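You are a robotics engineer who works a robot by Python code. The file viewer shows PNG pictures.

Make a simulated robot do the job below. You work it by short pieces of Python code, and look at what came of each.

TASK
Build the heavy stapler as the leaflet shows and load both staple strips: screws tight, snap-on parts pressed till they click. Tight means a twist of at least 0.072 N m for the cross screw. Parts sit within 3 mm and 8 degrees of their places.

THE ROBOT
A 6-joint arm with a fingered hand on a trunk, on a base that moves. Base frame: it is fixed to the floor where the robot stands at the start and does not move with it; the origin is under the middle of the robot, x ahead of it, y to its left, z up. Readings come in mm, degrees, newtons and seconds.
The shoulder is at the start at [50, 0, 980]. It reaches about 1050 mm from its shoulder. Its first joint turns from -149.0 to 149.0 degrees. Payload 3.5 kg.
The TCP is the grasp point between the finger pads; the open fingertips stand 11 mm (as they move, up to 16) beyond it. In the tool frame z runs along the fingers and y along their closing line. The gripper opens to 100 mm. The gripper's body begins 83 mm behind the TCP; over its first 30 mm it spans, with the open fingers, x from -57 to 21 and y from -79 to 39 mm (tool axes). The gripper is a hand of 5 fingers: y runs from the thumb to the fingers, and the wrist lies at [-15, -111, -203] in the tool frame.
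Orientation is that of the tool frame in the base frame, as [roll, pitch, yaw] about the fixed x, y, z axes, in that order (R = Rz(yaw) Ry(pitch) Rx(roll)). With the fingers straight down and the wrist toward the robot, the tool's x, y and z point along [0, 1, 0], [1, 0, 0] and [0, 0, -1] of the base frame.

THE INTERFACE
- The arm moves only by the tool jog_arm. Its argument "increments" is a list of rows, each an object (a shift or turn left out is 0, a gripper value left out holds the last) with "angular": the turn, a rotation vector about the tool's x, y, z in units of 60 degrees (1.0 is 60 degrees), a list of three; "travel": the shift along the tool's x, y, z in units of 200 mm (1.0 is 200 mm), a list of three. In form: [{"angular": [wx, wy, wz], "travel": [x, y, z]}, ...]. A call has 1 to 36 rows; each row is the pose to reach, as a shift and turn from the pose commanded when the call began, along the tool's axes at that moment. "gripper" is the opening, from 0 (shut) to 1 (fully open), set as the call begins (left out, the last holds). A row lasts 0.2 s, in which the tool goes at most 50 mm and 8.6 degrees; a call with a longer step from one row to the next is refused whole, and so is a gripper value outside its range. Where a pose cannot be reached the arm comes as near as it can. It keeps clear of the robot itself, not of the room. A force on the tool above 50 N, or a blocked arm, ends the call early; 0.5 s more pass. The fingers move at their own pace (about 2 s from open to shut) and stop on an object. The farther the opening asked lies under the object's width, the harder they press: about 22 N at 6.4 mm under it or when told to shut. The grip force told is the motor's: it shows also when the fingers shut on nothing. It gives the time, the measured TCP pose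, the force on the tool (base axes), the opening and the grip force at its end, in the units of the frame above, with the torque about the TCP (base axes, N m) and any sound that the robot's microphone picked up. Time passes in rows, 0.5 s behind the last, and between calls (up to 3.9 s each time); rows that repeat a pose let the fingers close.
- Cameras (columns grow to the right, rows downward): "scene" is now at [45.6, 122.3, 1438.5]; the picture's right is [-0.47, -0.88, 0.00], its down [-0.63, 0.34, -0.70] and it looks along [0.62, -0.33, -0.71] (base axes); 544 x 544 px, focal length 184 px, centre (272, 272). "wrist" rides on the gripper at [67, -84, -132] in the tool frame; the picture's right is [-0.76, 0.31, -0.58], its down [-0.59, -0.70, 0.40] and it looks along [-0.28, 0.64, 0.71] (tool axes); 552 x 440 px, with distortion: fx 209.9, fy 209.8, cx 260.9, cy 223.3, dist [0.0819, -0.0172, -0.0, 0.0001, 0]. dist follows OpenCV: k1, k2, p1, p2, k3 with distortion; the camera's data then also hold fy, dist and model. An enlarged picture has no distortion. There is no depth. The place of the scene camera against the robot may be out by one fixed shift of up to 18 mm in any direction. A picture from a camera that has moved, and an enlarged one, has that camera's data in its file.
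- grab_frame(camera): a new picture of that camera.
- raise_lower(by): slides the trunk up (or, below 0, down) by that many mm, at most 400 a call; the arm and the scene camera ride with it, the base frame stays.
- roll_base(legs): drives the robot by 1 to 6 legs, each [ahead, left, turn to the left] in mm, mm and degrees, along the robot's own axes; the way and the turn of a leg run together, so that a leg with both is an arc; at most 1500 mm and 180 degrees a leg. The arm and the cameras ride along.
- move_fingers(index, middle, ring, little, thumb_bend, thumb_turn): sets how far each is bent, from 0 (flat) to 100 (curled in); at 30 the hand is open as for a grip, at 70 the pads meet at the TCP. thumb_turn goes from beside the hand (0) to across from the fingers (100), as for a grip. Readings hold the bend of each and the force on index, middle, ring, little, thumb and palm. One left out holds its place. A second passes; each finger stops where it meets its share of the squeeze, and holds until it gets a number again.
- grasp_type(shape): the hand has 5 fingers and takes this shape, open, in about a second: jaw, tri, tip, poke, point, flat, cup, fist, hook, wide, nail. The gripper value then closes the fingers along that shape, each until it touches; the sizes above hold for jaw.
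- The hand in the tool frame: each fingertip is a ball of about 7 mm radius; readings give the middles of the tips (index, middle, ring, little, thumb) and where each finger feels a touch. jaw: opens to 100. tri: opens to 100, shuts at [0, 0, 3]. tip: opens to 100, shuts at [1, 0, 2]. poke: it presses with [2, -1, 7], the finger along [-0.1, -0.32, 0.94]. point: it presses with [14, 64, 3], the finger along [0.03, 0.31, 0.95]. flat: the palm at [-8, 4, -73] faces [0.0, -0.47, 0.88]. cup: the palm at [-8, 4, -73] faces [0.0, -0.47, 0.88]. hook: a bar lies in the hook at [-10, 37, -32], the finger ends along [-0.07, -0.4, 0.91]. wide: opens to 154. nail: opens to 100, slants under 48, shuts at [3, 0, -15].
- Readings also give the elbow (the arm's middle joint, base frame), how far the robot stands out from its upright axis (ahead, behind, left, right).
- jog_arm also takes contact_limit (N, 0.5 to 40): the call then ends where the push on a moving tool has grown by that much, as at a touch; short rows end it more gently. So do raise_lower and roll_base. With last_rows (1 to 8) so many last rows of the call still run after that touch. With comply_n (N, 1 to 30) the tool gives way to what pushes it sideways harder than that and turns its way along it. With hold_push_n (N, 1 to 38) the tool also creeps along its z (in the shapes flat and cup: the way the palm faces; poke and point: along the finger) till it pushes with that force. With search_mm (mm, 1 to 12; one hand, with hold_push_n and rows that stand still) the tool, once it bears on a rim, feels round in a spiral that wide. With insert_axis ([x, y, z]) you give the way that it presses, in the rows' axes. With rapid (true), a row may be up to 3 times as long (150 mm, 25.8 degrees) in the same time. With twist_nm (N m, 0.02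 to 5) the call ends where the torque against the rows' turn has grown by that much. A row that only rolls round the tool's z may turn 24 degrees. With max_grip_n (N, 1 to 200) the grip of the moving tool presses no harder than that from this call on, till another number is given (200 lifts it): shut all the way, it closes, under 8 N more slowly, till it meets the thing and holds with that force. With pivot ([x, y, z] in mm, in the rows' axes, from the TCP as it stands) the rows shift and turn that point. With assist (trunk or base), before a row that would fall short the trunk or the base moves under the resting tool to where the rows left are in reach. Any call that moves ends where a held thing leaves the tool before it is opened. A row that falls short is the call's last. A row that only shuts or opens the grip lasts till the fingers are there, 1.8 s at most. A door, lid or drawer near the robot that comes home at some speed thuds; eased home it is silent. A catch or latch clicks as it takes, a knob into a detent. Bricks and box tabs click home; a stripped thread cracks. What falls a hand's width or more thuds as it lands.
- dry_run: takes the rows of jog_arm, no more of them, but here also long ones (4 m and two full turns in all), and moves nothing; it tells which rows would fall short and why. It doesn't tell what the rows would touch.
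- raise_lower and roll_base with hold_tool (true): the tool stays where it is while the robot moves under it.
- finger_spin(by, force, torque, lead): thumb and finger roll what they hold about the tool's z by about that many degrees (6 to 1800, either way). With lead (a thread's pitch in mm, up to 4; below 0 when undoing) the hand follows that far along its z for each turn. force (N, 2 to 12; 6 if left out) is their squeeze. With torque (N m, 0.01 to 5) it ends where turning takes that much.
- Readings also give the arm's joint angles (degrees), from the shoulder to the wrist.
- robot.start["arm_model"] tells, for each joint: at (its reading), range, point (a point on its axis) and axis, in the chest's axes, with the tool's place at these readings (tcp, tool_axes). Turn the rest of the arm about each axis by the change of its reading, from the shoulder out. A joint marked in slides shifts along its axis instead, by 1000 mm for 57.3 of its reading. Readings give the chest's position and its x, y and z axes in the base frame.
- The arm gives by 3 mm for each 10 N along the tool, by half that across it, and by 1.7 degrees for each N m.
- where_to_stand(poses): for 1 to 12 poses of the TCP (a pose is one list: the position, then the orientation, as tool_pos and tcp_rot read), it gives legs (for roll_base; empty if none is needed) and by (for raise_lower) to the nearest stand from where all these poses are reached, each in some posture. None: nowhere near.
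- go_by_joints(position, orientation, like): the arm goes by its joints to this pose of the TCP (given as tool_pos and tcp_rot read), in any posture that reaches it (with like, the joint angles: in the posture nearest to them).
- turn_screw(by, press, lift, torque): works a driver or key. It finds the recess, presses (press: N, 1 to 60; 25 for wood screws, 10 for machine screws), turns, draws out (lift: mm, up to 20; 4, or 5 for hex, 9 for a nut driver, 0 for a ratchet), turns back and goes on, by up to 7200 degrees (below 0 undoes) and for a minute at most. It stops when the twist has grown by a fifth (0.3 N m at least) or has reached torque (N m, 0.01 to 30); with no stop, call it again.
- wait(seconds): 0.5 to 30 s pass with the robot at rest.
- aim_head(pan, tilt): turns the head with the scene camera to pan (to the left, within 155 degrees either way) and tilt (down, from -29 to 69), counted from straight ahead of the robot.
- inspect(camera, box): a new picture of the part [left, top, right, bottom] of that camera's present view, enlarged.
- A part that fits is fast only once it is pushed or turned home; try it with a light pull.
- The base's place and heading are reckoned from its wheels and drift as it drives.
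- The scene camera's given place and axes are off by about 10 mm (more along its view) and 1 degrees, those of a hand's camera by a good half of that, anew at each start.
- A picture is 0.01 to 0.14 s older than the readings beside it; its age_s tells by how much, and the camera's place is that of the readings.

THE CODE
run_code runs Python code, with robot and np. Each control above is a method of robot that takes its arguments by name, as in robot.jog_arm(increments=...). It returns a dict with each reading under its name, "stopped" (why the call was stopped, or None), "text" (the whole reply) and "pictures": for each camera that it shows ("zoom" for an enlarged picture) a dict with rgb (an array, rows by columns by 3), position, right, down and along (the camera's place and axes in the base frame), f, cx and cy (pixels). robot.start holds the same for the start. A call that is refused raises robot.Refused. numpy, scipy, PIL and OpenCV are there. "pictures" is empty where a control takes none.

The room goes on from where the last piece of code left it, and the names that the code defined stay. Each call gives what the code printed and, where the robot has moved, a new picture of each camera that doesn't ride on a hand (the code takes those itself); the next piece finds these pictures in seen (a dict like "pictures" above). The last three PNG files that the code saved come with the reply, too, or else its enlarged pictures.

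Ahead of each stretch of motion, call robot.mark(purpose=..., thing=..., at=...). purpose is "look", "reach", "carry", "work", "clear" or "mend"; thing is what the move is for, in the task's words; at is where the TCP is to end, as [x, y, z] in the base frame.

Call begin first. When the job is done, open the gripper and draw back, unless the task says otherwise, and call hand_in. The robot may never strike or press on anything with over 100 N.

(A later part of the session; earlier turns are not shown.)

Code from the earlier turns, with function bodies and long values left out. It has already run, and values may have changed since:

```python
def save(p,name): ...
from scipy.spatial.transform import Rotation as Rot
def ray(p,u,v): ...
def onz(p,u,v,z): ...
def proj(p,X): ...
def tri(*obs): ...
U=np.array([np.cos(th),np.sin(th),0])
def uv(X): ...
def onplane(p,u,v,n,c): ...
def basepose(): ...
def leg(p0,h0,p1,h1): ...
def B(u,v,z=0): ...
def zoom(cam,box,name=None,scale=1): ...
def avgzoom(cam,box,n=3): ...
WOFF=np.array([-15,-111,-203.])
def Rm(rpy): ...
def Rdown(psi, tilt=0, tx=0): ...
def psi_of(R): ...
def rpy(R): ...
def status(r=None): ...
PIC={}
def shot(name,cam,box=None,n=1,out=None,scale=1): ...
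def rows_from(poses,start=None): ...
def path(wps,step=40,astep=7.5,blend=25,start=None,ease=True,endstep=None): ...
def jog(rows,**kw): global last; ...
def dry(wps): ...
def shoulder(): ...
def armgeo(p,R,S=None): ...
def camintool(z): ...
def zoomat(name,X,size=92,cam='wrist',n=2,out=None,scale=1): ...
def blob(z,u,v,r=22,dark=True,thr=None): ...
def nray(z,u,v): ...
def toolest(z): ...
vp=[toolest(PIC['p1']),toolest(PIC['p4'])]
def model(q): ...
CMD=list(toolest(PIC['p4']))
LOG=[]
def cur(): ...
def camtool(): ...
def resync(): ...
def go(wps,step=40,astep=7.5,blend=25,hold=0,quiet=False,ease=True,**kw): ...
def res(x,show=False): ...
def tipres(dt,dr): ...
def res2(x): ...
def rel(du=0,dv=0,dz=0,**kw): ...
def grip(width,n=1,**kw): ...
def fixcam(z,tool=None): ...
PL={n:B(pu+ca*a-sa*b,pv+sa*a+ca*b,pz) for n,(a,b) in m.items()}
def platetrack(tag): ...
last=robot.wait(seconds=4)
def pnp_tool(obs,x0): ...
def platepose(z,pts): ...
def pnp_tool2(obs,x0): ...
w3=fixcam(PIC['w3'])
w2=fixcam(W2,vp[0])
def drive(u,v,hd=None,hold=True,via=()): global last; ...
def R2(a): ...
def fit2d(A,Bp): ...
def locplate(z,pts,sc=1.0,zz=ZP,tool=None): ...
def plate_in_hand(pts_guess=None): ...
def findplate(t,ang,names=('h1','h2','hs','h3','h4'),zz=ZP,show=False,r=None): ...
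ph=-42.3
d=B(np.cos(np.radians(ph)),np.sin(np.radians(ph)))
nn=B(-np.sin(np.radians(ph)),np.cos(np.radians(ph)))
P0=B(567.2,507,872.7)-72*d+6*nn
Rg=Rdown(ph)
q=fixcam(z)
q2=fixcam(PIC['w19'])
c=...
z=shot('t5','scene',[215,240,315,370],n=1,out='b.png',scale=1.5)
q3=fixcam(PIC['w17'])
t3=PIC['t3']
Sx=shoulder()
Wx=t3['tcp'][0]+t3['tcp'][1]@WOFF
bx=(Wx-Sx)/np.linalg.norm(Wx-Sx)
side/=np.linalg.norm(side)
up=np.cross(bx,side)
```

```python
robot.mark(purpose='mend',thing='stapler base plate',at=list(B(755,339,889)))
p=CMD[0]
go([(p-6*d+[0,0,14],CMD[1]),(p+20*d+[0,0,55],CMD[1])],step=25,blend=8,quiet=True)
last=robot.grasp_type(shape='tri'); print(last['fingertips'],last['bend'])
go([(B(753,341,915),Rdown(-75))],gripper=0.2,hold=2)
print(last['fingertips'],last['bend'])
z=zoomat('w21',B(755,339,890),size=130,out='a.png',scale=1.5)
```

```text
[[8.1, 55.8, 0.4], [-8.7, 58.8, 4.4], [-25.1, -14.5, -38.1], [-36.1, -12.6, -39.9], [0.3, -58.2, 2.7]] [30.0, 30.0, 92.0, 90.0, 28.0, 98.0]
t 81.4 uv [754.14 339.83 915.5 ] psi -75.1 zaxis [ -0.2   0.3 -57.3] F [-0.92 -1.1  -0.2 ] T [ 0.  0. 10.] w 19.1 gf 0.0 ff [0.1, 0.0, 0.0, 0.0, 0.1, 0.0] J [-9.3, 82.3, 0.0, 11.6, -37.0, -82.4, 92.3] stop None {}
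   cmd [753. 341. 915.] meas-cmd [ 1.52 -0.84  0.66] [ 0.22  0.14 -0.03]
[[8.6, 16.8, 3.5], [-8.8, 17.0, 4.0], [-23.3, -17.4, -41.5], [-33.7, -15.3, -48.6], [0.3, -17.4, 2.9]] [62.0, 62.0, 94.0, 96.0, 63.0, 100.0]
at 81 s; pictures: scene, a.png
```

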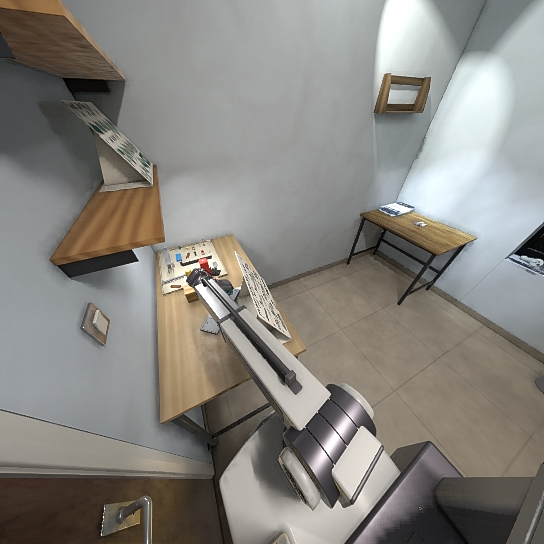

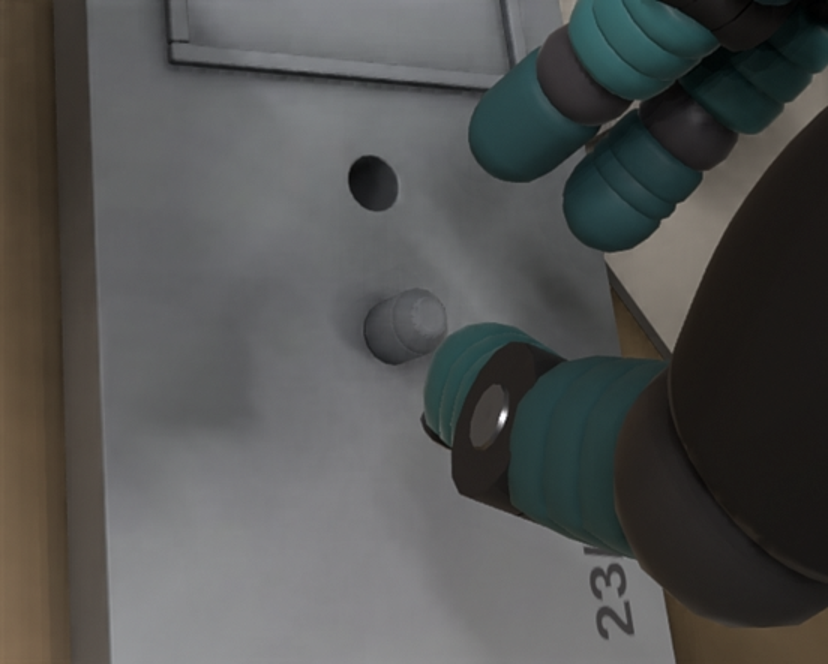

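```python
q=fixcam(PIC['w21'],tuple(CMD))
pb=onz(q,392/1.5,334/1.5,878); pt=onz(q,426/1.5,313/1.5,890); print(uv(pb),uv(pt),uv(onz(q,373/1.5,183/1.5,878.3)))
Rg=Rdown(-75); P=(pb+pt)/2-Rg[:,1]*1.9
go([(np.r_[P[:2],895],Rg)],step=12,quiet=True)
go([(np.r_[P[:2],886],Rg)],step=2.5,ease=False,contact_limit=3)
grip(0,n=3); status(); print(last['fingertips'])
rel(dz=8,step=1.5,ease=False,hold=1); print(last['fingertips'])
z=shot('w22','wrist',[150,100,400,300],out='a.png',scale=1.5)
```

```text
[753.05 341.8  878.  ] [754.29 342.82 890.  ] [770.42 326.59 878.3 ]
t 83.7 uv [754.57 342.7  890.4 ] psi -75.1 zaxis [ -0.2   0.3 -57.3] F [ 0.41 -0.69 -0.5 ] T [ 2. 14. 10.] w 20.2 gf 0.1 ff [0.0, 0.3, 0.1, 0.1, 0.3, 0.1] J [-9.5, 80.2, 0.0, 11.8, -37.2, -80.9, 93.8] stop stopped in row 4: the force on the tool changed by as much as was asked; the commanded pose now lies on the row's line, as far along as the tool got {}
   cmd [754.42 342.77 889.67] meas-cmd [0. 0. 0.] [0. 0. 0.]
t 84.8 uv [754.46 343.   890.8 ] psi -75.1 zaxis [ -0.2   0.3 -57.3] F [-0.07 -0.56  0.4 ] T [ 54. -21. -10.] w 4.0 gf 0.0 ff [0.1, 0.4, 0.0, 0.0, 1.7, 0.0] J [-9.5, 80.2, 0.0, 11.8, -37.2, -80.9, 93.8] stop None {}
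[[8.2, 9.9, 3.0], [-9.8, 10.2, 3.6], [-23.3, -17.4, -41.5], [-33.7, -15.3, -48.6], [0.3, -9.6, 2.9]]
t 86.7 uv [753.81 343.5  897.3 ] psi -75.1 zaxis [ -0.2   0.3 -57.3] F [ 0.81 -0.39 -0.1 ] T [14. -2.  0.] w 0.0 gf 12.4 ff [0.0, 0.0, 0.0, 0.0, 0.0, 0.1] J [-9.7, 80.9, 0.0, 11.8, -37.2, -81.5, 93.5] stop None {}
   cmd [754.42 342.77 897.67] meas-cmd [-0.38  1.15 -0.12] [ 0.02 -0.01 -0.03]
[[8.7, 2.7, 0.8], [-8.8, 3.1, 0.9], [-23.4, -18.4, -52.2], [-31.5, -17.3, -58.2], [0.3, 1.2, -0.7]]
at 87 s; pictures: scene, a.png
```

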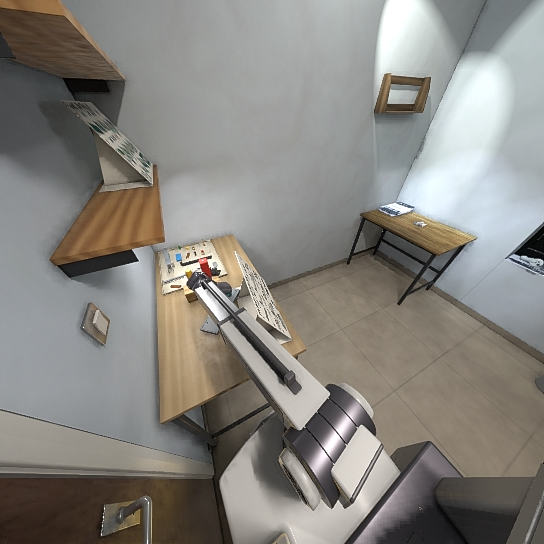

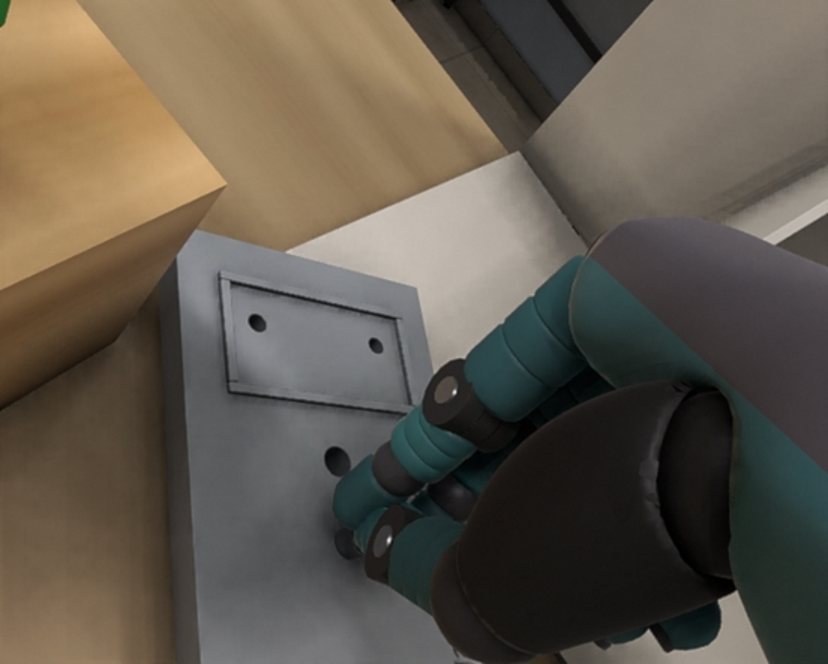

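```python
Pp=np.r_[CMD[0][:2],0]
grip(19,n=1)
go([(Pp+[0,0,888.5],Rg)],step=2.5,ease=False,contact_limit=4)
grip(0,n=7); status(); print(last['fingertips'])
if last['gripper_force']>8 and max(last['finger forces'])>6:
    rel(dz=5,step=1.25,ease=False); print(last['fingertips'])
z=shot('w22','wrist',[150,100,400,300],out='a.png',scale=1.5)
```

```text
t 89.2 uv [754.9  343.08 890.6 ] psi -75.0 zaxis [  0.1  -0.2 -57.3] F [-1.08 -0.08  2.  ] T [-4. 22. 30.] w 20.1 gf 0.1 ff [0.0, 1.1, 0.0, 0.1, 1.5, 0.0] J [-9.7, 80.1, 0.0, 11.8, -37.7, -80.6, 94.3] stop None {}
   cmd [754.42 342.77 888.5 ] meas-cmd [0.5  0.4  1.91] [-0.16 -0.2   0.01]
t 91.1 uv [755.8  344.54 889.2 ] psi -75.0 zaxis [  0.2  -0.  -57.3] F [-2.    5.67  1.5 ] T [14. -2.  0.] w 0.0 gf 21.9 ff [0.1, 0.0, 0.0, 0.0, 0.0, 0.0] J [-9.8, 80.0, 0.0, 11.8, -37.5, -80.5, 94.4] stop None {}
[[7.7, -1.4, -0.1], [-10.4, -4.2, -0.7], [-22.4, -19.2, -50.3], [-30.5, -17.4, -59.3], [1.0, 0.2, 0.4]]
at 91 s; pictures: scene, a.png
```

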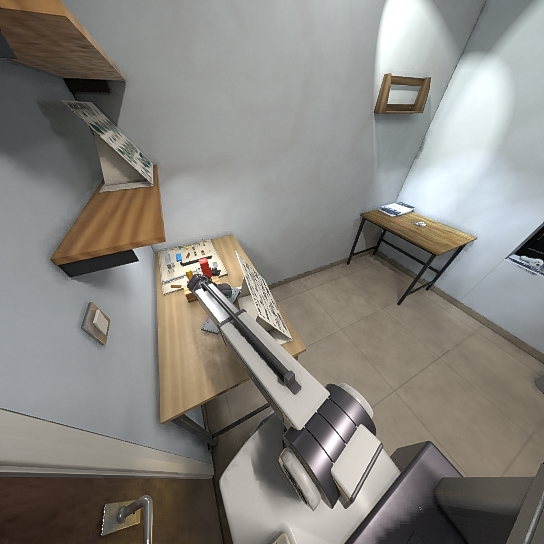

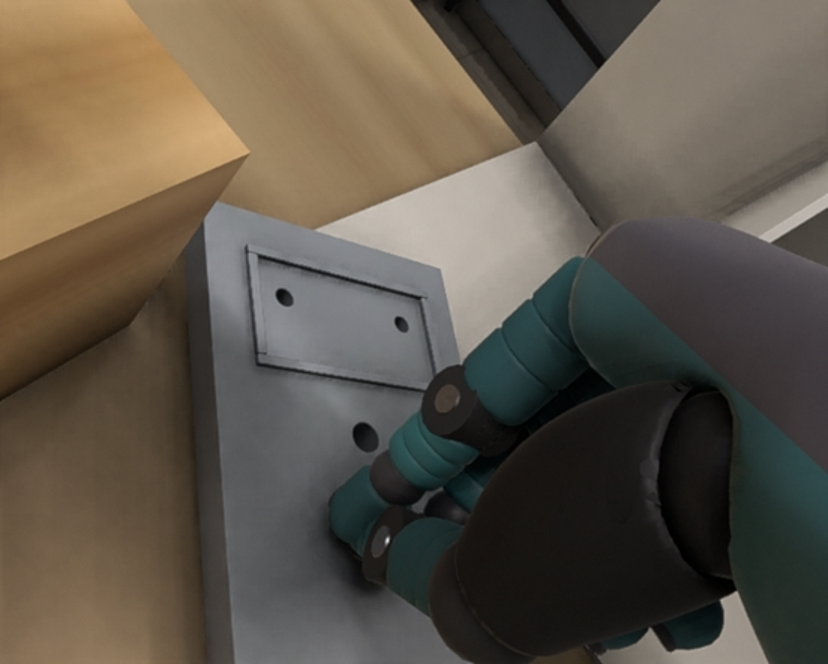

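```python
q=fixcam(PIC['w22'])
for n,(a,b) in dict(h3=(284,297),h4=(402,324),hs=(365,437)).items(): print(n,uv(onz(q,a/1.5,b/1.5,879)))
t,ang=locplate(PIC['w22'],dict(h3=(284,297,12),h4=(402,324,12),hs=(365,437,16)),1.5,zz=879)
pg=B(*(t+R2(ang)@[199,0]),885); p,R=camtool(); print('peg',uv(pg),'in tool',R.T@(pg-p))
print(last['text'])
z=shot('w23','wrist',[215,215,307,288],out='a.png',scale=1.5)
```

```text
h3 [816.29 308.71 879.  ]
h4 [787.84 277.38 879.  ]
hs [772.76 320.58 879.  ]
plate origin [609.56 470.91] ang -42.73 centre [715.49 373.06] [0.03 0.21 0.24]
peg [755.74 335.88 885.  ] in tool [-1.52  8.99  4.13]
time_s: 91.1
tool_pos: [808.2, -191.7, 889.2]
tcp_rot: [179.9, -0.2, -22.8]
ft_force: [1.9, 5.7, 1.5]
mean force: [0.53, 2.38, 3.12]
wrist_torque: [0.01, -0.01, 0.0]
grip_width: 0.0
gripper_force: 21.9
shape: tri
bend: [73.0, 75.0, 99.0, 100.0, 75.0, 100.0]
finger forces: [0.1, 0.0, 0.0, 0.0, 0.0, 0.0]
fingertips: [[7.7, -1.4, -0.1], [-10.4, -4.2, -0.7], [-22.4, -19.2, -50.3], [-30.5, -17.4, -59.3], [1.0, 0.2, 0.4]]
joint angles: [-9.8, 80.0, 0.0, 11.8, -37.5, -80.5, 94.4]
elbow: [746.6, -41.9, 1107.2]
joints allow a turn about the tool's z of: [70.0, -220.0]
trunk travel left (down, up): [-706.0, 4.0]
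robot x, y, heading: [184.6, 231.5, -34.8]
stands out: [815.0, 336.0, 315.0, 318.0]
chest position: [184.0, 233.7, 1210.2]
chest axes: [[0.8205, -0.5717, 0.0006], [0.5717, 0.8205, -0.0014], [0.0003, 0.0015, 1.0]]
head pan, tilt: [-30.1, 42.0]
at 93 s; pictures: a.png
```

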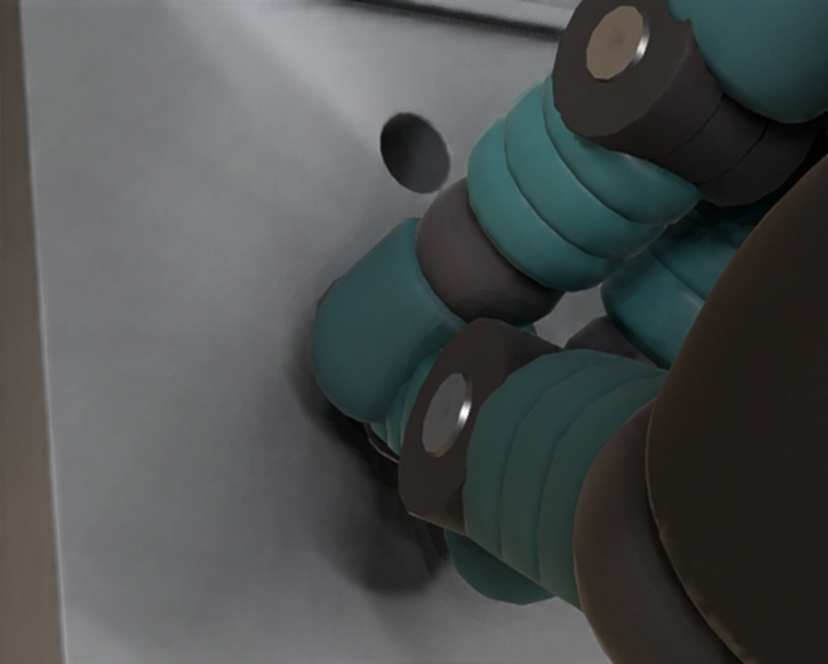

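```python
resync()
c=t+R2(ang)@[124,0]; Rg=Rdown(ang-90); print(c,armgeo(B(c[0],c[1],915),Rg))
robot.mark(purpose='mend',thing='stapler base plate',at=list(B(c[0],c[1],870)))
p=CMD[0]
go([(p+B(-1,3,14),CMD[1]),(B(725,370,920),Rdown(-85))],step=15,blend=6,quiet=True)
last=robot.grasp_type(shape='jaw')
go([(B(c[0]-4,c[1]+4,908),Rg),(B(c[0],c[1],892),Rg)],step=25,blend=8,gripper=1.0)
z=shot('t6','scene',[170,250,260,340],n=1,out='b.png',scale=1.5)
z=shot('w24','wrist',out='a.png',scale=1.5)
```

```text
[700.65 386.77] {'W': array([ 764.95,  478.48, 1118.  ]), 'L': 740, 'elev': -7, 'bend': 113}
t 100.9 uv [700.63 385.38 892.5 ] psi -132.8 zaxis [ -0.1  -0.3 -57.3] F [-0.68  1.37 -0.2 ] T [ 4. 28. 30.] w 100.0 gf 0.1 ff [0.0, 0.0, 0.0, 0.0, 0.0, 0.0] J [-11.1, 81.1, 0.0, 15.2, -21.0, -112.2, 144.2] stop None {}
   cmd [700.65 386.77 892.  ] meas-cmd [ 0.06 -0.96  0.67] [-0.34  0.13  0.04]
at 101 s; pictures: scene, b.png, a.png
```

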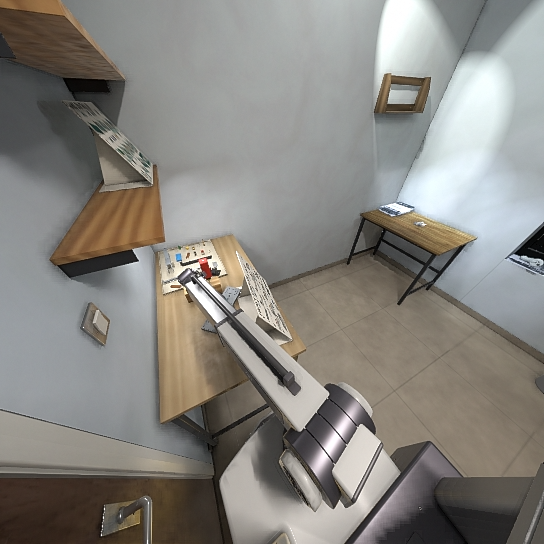

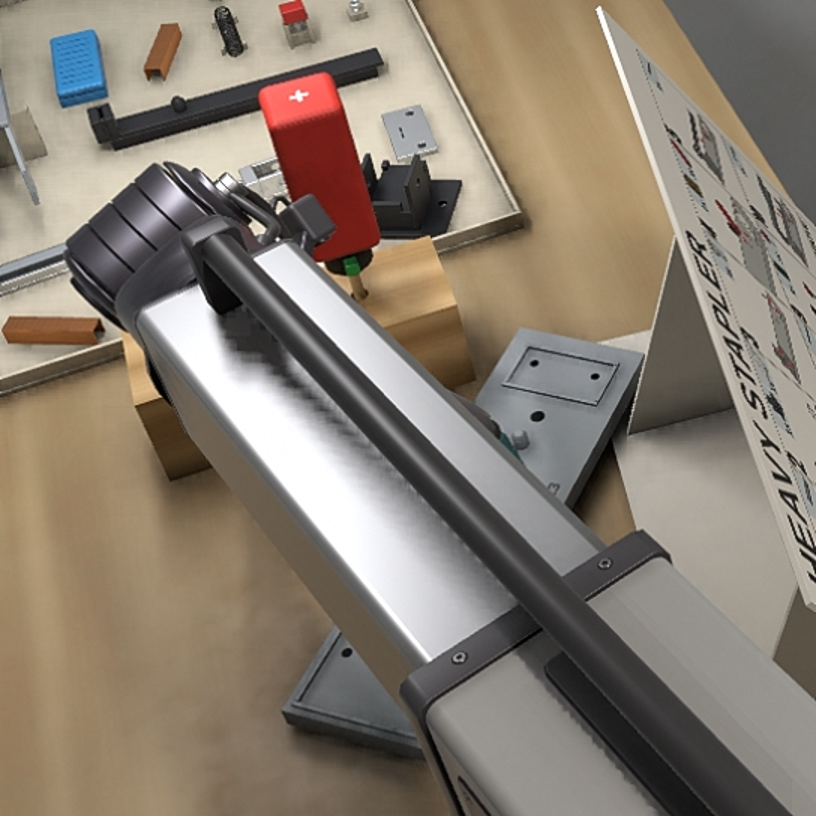

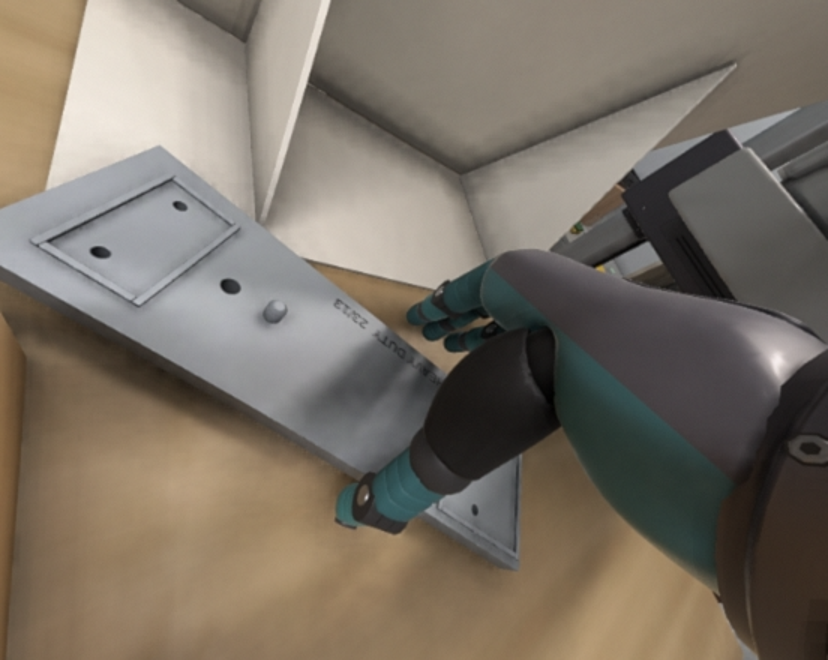

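```python
go([(B(c[0],c[1],878),Rg)],step=10,quiet=True)
go([(B(c[0],c[1],869.5),Rg)],step=3,ease=False,contact_limit=5)
grip(0,n=6); status()
rel(dz=10,step=1.5,ease=False,hold=1)
d=B(np.cos(np.radians(ang)),np.sin(np.radians(ang))); nn=B(-np.sin(np.radians(ang)),np.cos(np.radians(ang)))
go([(CMD[0]-55*d,Rg)],step=5,contact_limit=10)
z=shot('w25','wrist',out='a.png',scale=1.5)
```

```text
t 102.9 uv [699.92 384.83 869.3 ] psi -133.2 zaxis [ -0.2  -0.4 -57.3] F [-0.39 -0.31  1.8 ] T [ 55. -71.  20.] w 100.0 gf 0.1 ff [0.0, 0.0, 0.2, 0.0, 1.7, 0.0] J [-11.1, 79.4, 0.0, 15.4, -20.6, -110.8, 145.3] stop None {}
   cmd [700.65 386.77 869.5 ] meas-cmd [-0.45 -1.83  0.67] [-0.35  0.19 -0.44]
t 105.4 uv [700.47 384.12 871.8 ] psi -133.0 zaxis [  0.1   0.  -57.3] F [0.8  0.11 4.1 ] T [ 173. -157.   70.] w 83.4 gf 21.7 ff [10.1, 7.3, 2.1, 0.0, 24.6, 0.0] J [-11.1, 79.5, 0.0, 15.3, -20.4, -110.5, 145.2] stop None {}
t 107.1 uv [700.36 386.06 875.2 ] psi -133.1 zaxis [ -0.2  -0.4 -57.3] F [  0.8    0.11 -12.7 ] T [-22.  -4.  60.] w 82.9 gf 22.3 ff [9.7, 7.2, 1.8, 0.0, 20.0, 0.0] J [-11.2, 79.7, 0.0, 15.3, -20.7, -111.1, 145.1] stop None {}
   cmd [700.65 386.77 879.5 ] meas-cmd [-0.1  -0.04 -4.07] [-0.38  0.24 -0.3 ]
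t 110.6 uv [659.27 422.64 879.9 ] psi -133.1 zaxis [ -0.2  -0.4 -57.3] F [  0.14  -0.02 -13.5 ] T [-40.  19.  30.] w 79.7 gf 22.1 ff [10.2, 7.4, 2.2, 0.1, 21.2, 0.1] J [-14.9, 79.8, 0.0, 13.7, -18.6, -112.5, 148.8] stop None {}
   cmd [660.25 424.09 879.5 ] meas-cmd [-0.32 -0.77  0.98] [-0.38  0.24 -0.37]
at 111 s; pictures: scene, a.png
```

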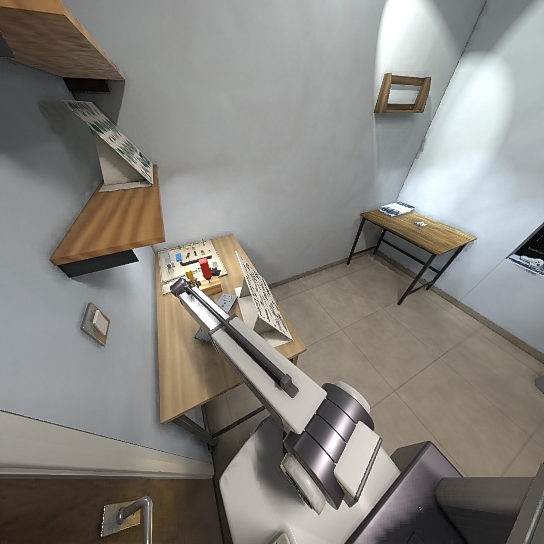

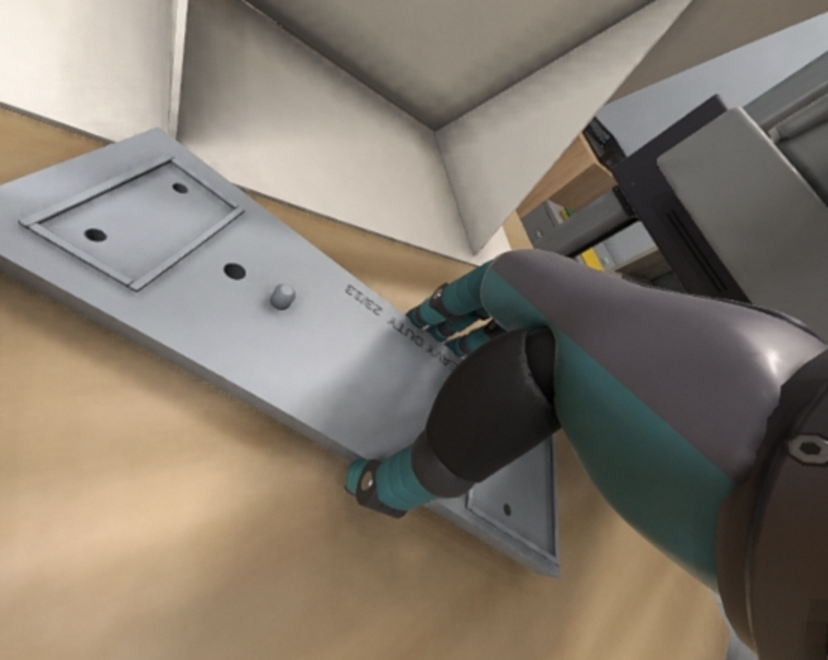

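```python
q=fixcam(PIC['w25'])
print('fr',uv(onz(q,157/1.5,127/1.5,878)),'sheet edge',[uv(onz(q,a/1.5,b/1.5,864)) for a,b in [(2,103),(110,140),(250,187),(470,262)]],'supp',uv(onz(q,174/1.5,136/1.5,864)))
go([(CMD[0]-22*d,Rg)],step=5,contact_limit=10,quiet=True)
rel(dz=-11,step=3,ease=False,contact_limit=10)
grip(100,n=3); resync()
robot.mark(purpose='mend',thing='leaflet',at=list(B(600,290,1110)))
p=CMD[0]
go([(p+[0,0,25],CMD[1]),(B(600,450,1000),Rdown(-70))],step=35,blend=12)
z=shot('w26','wrist',out='a.png',scale=1.5)
```

```text
fr [750.07 277.7  878.  ] sheet edge [array([797.09, 274.5 , 864.  ]), array([766.42, 278.5 , 864.  ]), array([707.88, 284.91, 864.  ]), array([507.71, 313.36, 864.  ])] supp [741.02 263.29 864.  ]
t 113.3 uv [645.08 436.82 871.9 ] psi -133.2 zaxis [ -0.3  -0.4 -57.3] F [-0.72  2.23 -4.5 ] T [-74. -19. -80.] w 79.4 gf 21.5 ff [10.6, 7.7, 2.1, 0.1, 21.9, 0.0] J [-16.5, 79.0, 0.0, 13.2, -17.6, -112.2, 150.9] stop None {}
   cmd [644.09 439.02 868.5 ] meas-cmd [ 0.8  -1.33  4.25] [-0.46  0.26 -0.49]
t 119.1 uv [598.12 450.48 996.3 ] psi -70.1 zaxis [ -0.3   0.2 -57.3] F [ 0.74 -0.95 -0.6 ] T [ -6.   8. -20.] w 98.6 gf 0.0 ff [0.0, 0.1, 0.0, 0.0, 0.0, 0.0] J [-23.8, 88.9, 0.0, 4.3, -36.5, -93.2, 96.0] stop None {}
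   cmd [ 600.  450. 1000.] meas-cmd [-1.91  0.85 -4.42] [ 0.21  0.2  -0.01]
at 119 s; pictures: scene, a.png
```

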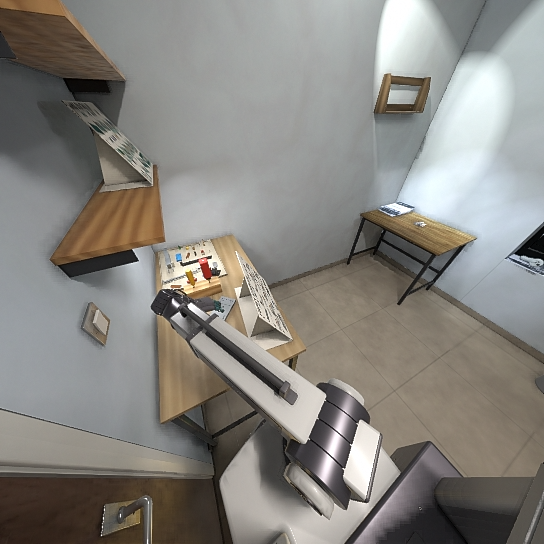

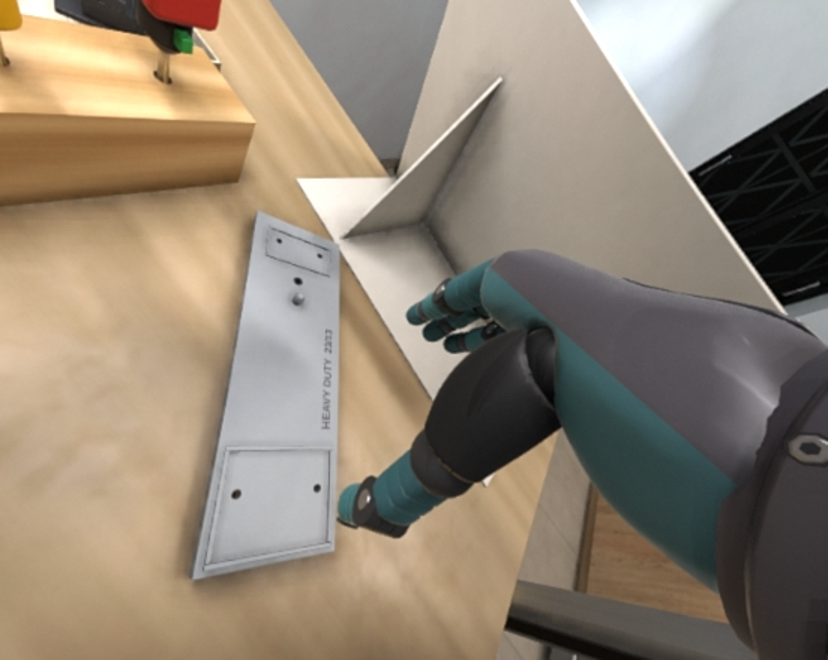

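```python
PV=[1.0]
def resync(v=1.0):
    CMD[:]=camtool(); PV[0]=v
def go(wps,step=40,astep=7.5,blend=25,hold=0,quiet=False,ease=True,upd=True,**kw):
    start=tuple(CMD); ps=path(wps,step,astep,blend,start=start,ease=ease); ps+=[ps[-1]]*hold; dist=np.linalg.norm(ps[-1][0]-start[0]); stopped=False
    while ps:
        chunk,ps=ps[:36],ps[36:]
        r=jog(rows_from(chunk,start),**kw); start=chunk[-1]; CMD[:]=start
        if r['stopped']: resync(2.0); stopped=True; break
    m=camtool(); dp=m[0]-CMD[0]; dr=Rot.from_matrix(m[1]@CMD[1].T).as_rotvec(degrees=True)
    LOG.append((CMD[0].copy(),CMD[1].copy(),cur(),m,last['joint angles'],last['ft_force']))
    if upd and not stopped and np.linalg.norm(last['ft_force'])<2.2 and 'hold_push_n' not in kw:
        PV[0]+=0.02+(dist/600)**2*0.3
        if np.linalg.norm(dp)>3: PV[0]+=5
        g=PV[0]/(PV[0]+0.7); PV[0]*=1-g
        CMD[0]=CMD[0]+g*dp; CMD[1]=Rot.from_rotvec(g*dr,degrees=True).as_matrix()@CMD[1]
    if not quiet: status(); print('   cmd',uv(CMD[0]),'meas-cmd',uv(dp),uv(dr))
    return r
resync()
q=fixcam(PIC['w26'])
Lc=uv(onz(q,298/1.5,179/1.5,864)); Ll=uv(onz(q,487/1.5,487/1.5,864)); Ls=uv(onz(q,343/1.5,238/1.5,864)); print(Lc,Ll,Ls)
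la=np.degrees(np.arctan2(*(Lc-Ll)[1::-1])); le=B(*R2(la)@[1,0]); lb=B(*R2(la)@[0,1]); print(la)
print('top edge',[uv(onplane(q,a/1.5,b/1.5,lb,B(*Lc[:2])@lb-o)) for o in (30,38,46) for a,b in [(572,0),(783,305)]])
st=onplane(q,500/1.5,78/1.5,le,B(*Ls[:2])@le); print('supp top',uv(st),(B(*Lc[:2])-st)@lb)
t,ang=locplate(PIC['w26'],dict(h1=(236,494,8),h2=(317,488,8),hs=(298,281,7),h3=(279,240,5),h4=(320,256,5)),1.5)
z=shot('t7','scene',[215,240,315,370],n=1); 
print([uv(onz(z,a/1.5,b/1.5,1124)) for a,b in [(219,69),(371,478)]],[uv(onz(z,a/1.5,b/1.5,864)) for a,b in [(331,714),(579,626)]])
```

```text
[825.6  269.61 864.  ] [412.85 327.5  864.  ] [741.67 268.47 864.  ]
-7.983274147982427
top edge [array([ 720.04,  254.12, 1123.43]), array([ 498.01,  285.26, 1125.27]), array([ 722.41,  245.71, 1123.27]), array([ 494.25,  277.71, 1125.16]), array([ 724.78,  237.3 , 1123.12]), array([ 490.48,  270.16, 1125.06])]
supp top [ 734.52  217.47 1066.55] 64.28345240359693
plate origin [551.84 522.55] ang -43.32 centre [656.74 423.61] [0.49 0.09 0.33 0.21 0.09]
[array([ 821.  ,  230.45, 1124.  ]), array([ 403.44,  281.59, 1124.  ])] [array([406.74, 323.99, 864.  ]), array([383.42, 134.13, 864.  ])]
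at 119 s; pictures: 247_zoom.png
```

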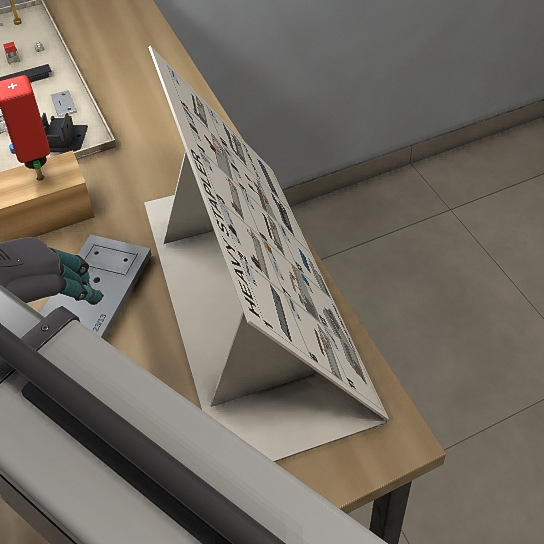

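```python
Rl=Rdown(la-90,0,-30); G=B(*Lc[:2],1111.5)-208*le-40*lb; print(uv(G),armgeo(G,Rl),armgeo(G-50*Rl[:,2],Rl))
robot.mark(purpose='mend',thing='leaflet',at=list(G))
last=robot.grasp_type(shape='tri')
go([(B(612,400,1110),Rdown(-88,0,-20)),(G-62*Rl[:,2]+25*lb,Rl),(G-40*Rl[:,2],Rl)],gripper=0.5,blend=20)
z=shot('w27','wrist',out='a.png',scale=1.5)
z=shot('t8','scene',[200,245,290,335],n=1,out='b.png',scale=1.5)
```

```text
[ 614.06  258.89 1111.5 ] {'W': array([ 626.65,  456.68, 1231.8 ]), 'L': 596, 'elev': 2, 'bend': 112} {'W': array([ 630.12,  481.44, 1275.1 ]), 'L': 609, 'elev': 6, 'bend': 116}
t 121.7 uv [ 618.34  362.85 1132.4 ] psi -91.7 zaxis [ -0.4 -23.4 -52.3] F [-0.92  0.04 -1.  ] T [ 16.  12. -20.] w 50.5 gf 0.1 ff [0.1, 0.0, 0.0, 0.0, 0.0, 0.1] J [-21.1, 95.9, 0.0, 7.5, -60.6, -115.0, 97.7] stop None {}
   cmd [ 618.3   354.12 1134.18] meas-cmd [  1.64  84.14 -13.34] [ 5.93 -0.85  6.49]
at 122 s; pictures: scene, a.png, b.png
```

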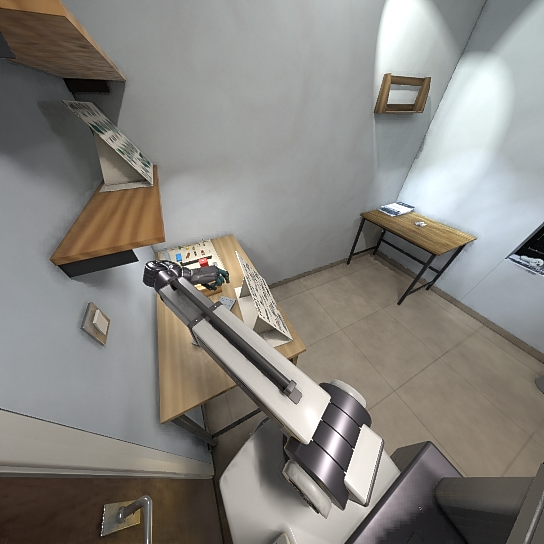

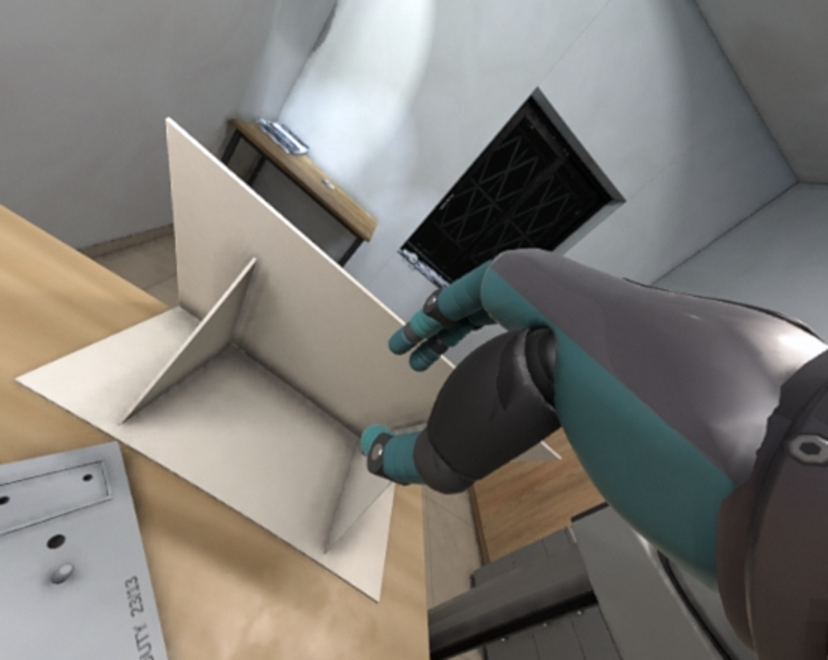

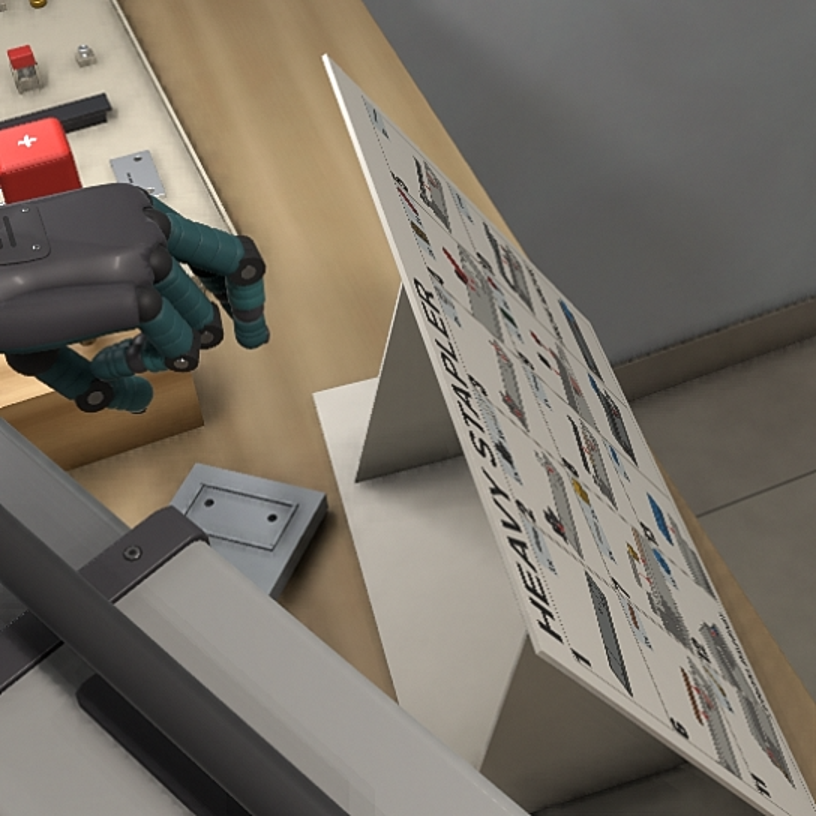

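```python
print(last['text'][-420:])
def go(wps,step=40,astep=7.5,blend=25,hold=0,quiet=False,ease=True,upd=True,check=True,**kw):
    start=tuple(CMD); ps=path(wps,step,astep,blend,start=start,ease=ease); 
    if check:
        sub=ps if len(ps)<=36 else [ps[int(i)] for i in np.linspace(0,len(ps)-1,36)]
        tx=robot.dry_run(increments=rows_from(sub,start))['text']
        if not tx.startswith('every row is in reach'): raise RuntimeError(tx)
    ps+=[ps[-1]]*hold; dist=np.linalg.norm(ps[-1][0]-start[0]); stopped=False
    while ps:
        chunk,ps=ps[:36],ps[36:]
        r=jog(rows_from(chunk,start),**kw); start=chunk[-1]; CMD[:]=start
        if r['stopped'] or 'short' in r['text']: resync(2.0); stopped=True; break
    if 'short' in r['text']: print('SHORT',r['text'][-300:])
    m=camtool(); dp=m[0]-CMD[0]; dr=Rot.from_matrix(m[1]@CMD[1].T).as_rotvec(degrees=True)
    LOG.append((CMD[0].copy(),CMD[1].copy(),cur(),m,last['joint angles'],last['ft_force']))
    if upd and not stopped and np.linalg.norm(last['ft_force'])<2.2 and 'hold_push_n' not in kw:
        PV[0]+=0.02+(dist/600)**2*0.3
        if np.linalg.norm(dp)>3: PV[0]+=5
        g=PV[0]/(PV[0]+0.7); PV[0]*=1-g
        CMD[0]=CMD[0]+g*dp; CMD[1]=Rot.from_rotvec(g*dr,degrees=True).as_matrix()@CMD[1]
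    if not quiet: status(); print('   cmd',uv(CMD[0]),'meas-cmd',uv(dp),uv(dr))
    return r
resync()
q=fixcam(PIC['w27']); print('top corner',uv(tri((q,168/1.5,119/1.5),(PIC['t8'],326/1.5,55/1.5))[0]),[uv(onz(q,a/1.5,b/1.5,1124)) for a,b in [(168,119),(455,367)]])
Rl=Rdown(la-90,0,-28)@Rot.from_euler('y',15,degrees=True).as_matrix(); G=B(*Lc[:2],1110)-118*le-41*lb; ua=Rdown(la-90,0,-30)[:,2]
print(uv(G),uv(Rl[:,2]),armgeo(G,Rl),armgeo(G-55*ua,Rl),armgeo(G-110*U,Rl))
```

```text
joint 5 at its end (1 is at the shoulder); short by 18.0 mm and 3.0 degrees)
joints allow a turn about the tool's z of: [0.0, -150.0]
trunk travel left (down, up): [-706.0, 4.0]
robot x, y, heading: [184.5, 231.4, -34.8]
stands out: [715.0, 336.0, 315.0, 318.0]
chest position: [183.4, 233.5, 1210.2]
chest axes: [[0.8204, -0.5718, 0.0007], [0.5718, 0.8204, -0.0011], [0.0001, 0.0013, 1.0]]
head pan, tilt: [-30.1, 42.0]
top corner [ 823.5   224.76 1122.27] [array([ 824.15,  225.55, 1124.  ]), array([ 544.33,  264.08, 1124.  ])]
[ 703.05  245.4  1110.  ] [ 0.19 -0.49 -0.85] {'W': array([ 662.81,  441.12, 1227.59]), 'L': 627, 'elev': 2, 'bend': 98} {'W': array([ 666.63,  468.35, 1275.22]), 'L': 640, 'elev': 6, 'bend': 102} {'W': array([ 552.81,  441.12, 1227.59]), 'L': 520, 'elev': 2, 'bend': 101}
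at 122 s; pictures: none, as the robot has not moved
```

```python
X=onplane(q,168/1.5,119/1.5,le,B(*Lc[:2])@le); print(uv(X),(B(*Lc[:2])-X)@lb)
G=B(*Lc[:2],1110)-118*le-47*lb
go([(G-62*ua+30*lb,Rl),(G-40*ua,Rl)],blend=15)
z=shot('w28','wrist',out='a.png',scale=1.5)
q2=fixcam(z)
```

```text
[ 820.47  233.08 1126.63] 36.89167532993995
t 123.4 uv [ 704.22  258.36 1145.5 ] psi -97.9 zaxis [ 10.8 -28.1 -48.8] F [-0.47 -0.37  0.4 ] T [-8. -6.  0.] w 49.8 gf 0.0 ff [0.1, 0.1, 0.1, 0.0, 0.0, 0.1] J [-11.3, 94.6, 0.0, 8.8, -67.1, -100.3, 103.5] stop None {}
   cmd [ 704.74  258.87 1144.62] meas-cmd [-0.42 -0.65 -0.03] [-0.3   0.27  0.07]
at 123 s; pictures: scene, a.png
```

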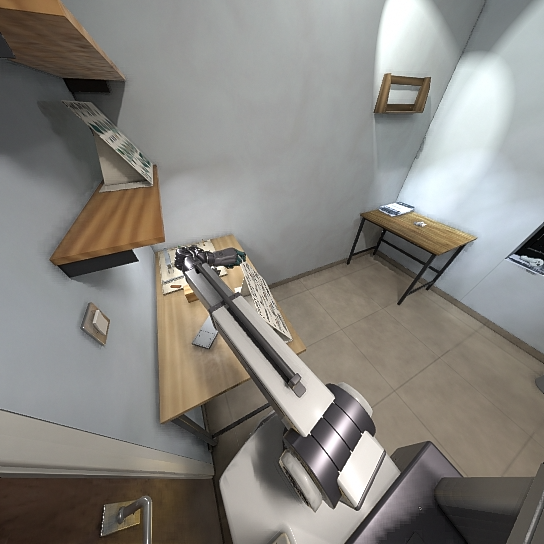

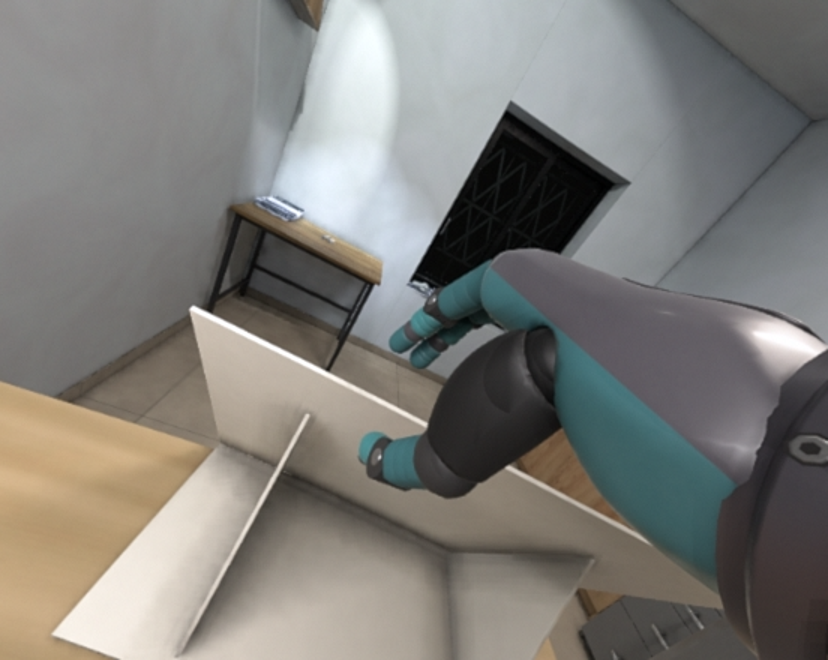

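```python
X,e=tri((q,168/1.5,119/1.5),(q2,192/1.5,309/1.5)); off=(B(*Lc[:2])-X)@lb; print(uv(X),e,off)
G=B(*Lc[:2],X[2])-118*le-off*lb+15*ua
go([(G,Rl)],step=12,quiet=True)
grip(0,n=6,max_grip_n=10); status(); print(last['fingertips'])
LEAF0=dict(corner=(802.,302.),ang=-3.94)
robot.mark(purpose='carry',thing='leaflet',at=list(G-110*U))
go([(CMD[0]-110*U,Rl)],step=5,contact_limit=8)
z=shot('w29','wrist',out='a.png',scale=1.5)
```

```text
[ 821.3   232.4  1126.16] [0.5, 0.5] 37.449387574000895
t 128.3 uv [ 702.17  238.03 1112.9 ] psi -97.8 zaxis [ 11.2 -27.6 -48.9] F [-0.25 -0.82 -0.5 ] T [  4. -22.   0.] w 0.4 gf 10.3 ff [4.1, 4.0, 0.0, 0.0, 9.0, 0.0] J [-9.5, 91.9, 0.0, 8.3, -66.5, -97.5, 105.7] stop None {}
[[9.1, 7.0, 2.7], [-9.2, 7.0, 3.2], [-23.3, -18.6, -51.5], [-31.0, -18.3, -61.2], [0.2, -7.4, 3.0]]
t 133.4 uv [ 592.21  238.56 1115.  ] psi -97.8 zaxis [ 11.2 -27.6 -48.9] F [-0.16 -0.12  0.  ] T [36.  3.  0.] w 0.1 gf 10.5 ff [4.5, 3.8, 0.1, 0.0, 9.2, 0.0] J [-12.3, 92.4, 0.0, 2.2, -66.4, -100.2, 106.4] stop None {}
   cmd [ 592.5   239.05 1113.96] meas-cmd [0.   0.85 1.76] [ 0.09 -0.11  0.16]
at 133 s; pictures: scene, a.png
```

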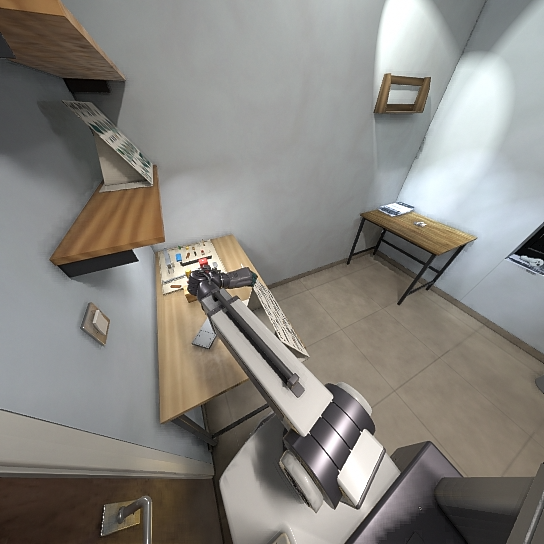

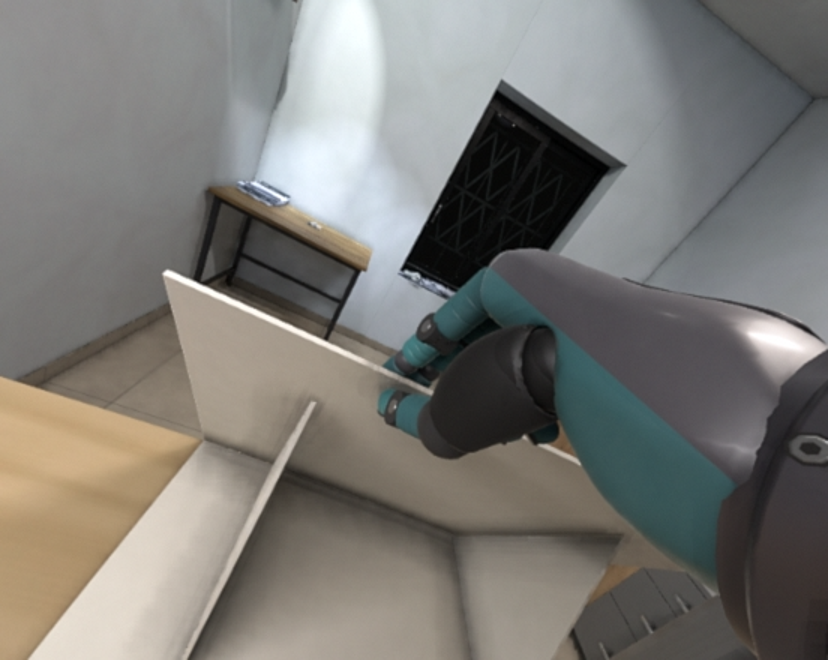

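```python
print('wall',[uv(onz(q3,a/1.5,b/1.5,860)) for a,b in [(9,2),(2,190)]], [uv(onz(w2,a,b,860)) for a,b in [(2,212),(200,108)]])
d=B(*R2(ang)@[1,0]); nn=B(*R2(ang)@[0,1])
Rg=Rdown(ang,0,8); tip=np.array([-10.2,57.5,2.5])
P0=B(*t,869.5)-(7.4+7)*d-Rg@tip; print(uv(P0),armgeo(P0,Rg),[uv(P0+Rg@np.array(f)) for f in [(6,56,0),(-10,57,3.6),(-28,57,-.5),(0,-58,3)]])
robot.mark(purpose='clear',thing='leaflet',at=list(CMD[0]-50*ua))
grip(50,n=3,max_grip_n=200)
p=CMD[0]
go([(p-48*ua,Rl),(p-60*ua+45*lb,Rl)],step=25,blend=10,quiet=True)
last=robot.grasp_type(shape='jaw')
robot.mark(purpose='reach',thing='stapler base plate',at=list(P0))
go([(B(585,440,1090),Rdown(-70,5,-10)),(P0+30*d+[0,0,60],Rg),(P0+[0,0,30],Rg)],gripper=1.0)
z=shot('w30','wrist',out='a.png',scale=1.5)
```

```text
wall [array([815.13, 690.35, 860.  ]), array([681.09, 691.51, 860.  ])] [array([514.2 , 699.53, 860.  ]), array([969.98, 689.54, 860.  ])]
[507.19 578.68 879.98] {'W': array([ 437.48,  623.8 , 1096.45]), 'L': 516, 'elev': -13, 'bend': 76} [array([551.65, 544.99, 872.18]), array([541.03, 533.02, 868.48]), array([529.09, 519.53, 872.54]), array([465.1 , 618.37, 885.08])]
t 141.0 uv [509.18 581.07 910.2 ] psi -43.7 zaxis [ -6.    5.6 -56.7] F [ 0.88  0.18 -0.6 ] T [-10. -20.   0.] w 99.2 gf 0.2 ff [0.0, 0.0, 0.0, 0.0, 0.1, 0.0] J [-37.1, 80.7, 0.0, 2.0, -29.1, -78.9, 88.9] stop None {}
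   cmd [509.08 581.12 910.28] meas-cmd [2.14 2.76 0.34] [ 0.12  0.18 -0.33]
at 141 s; pictures: scene, a.png
```

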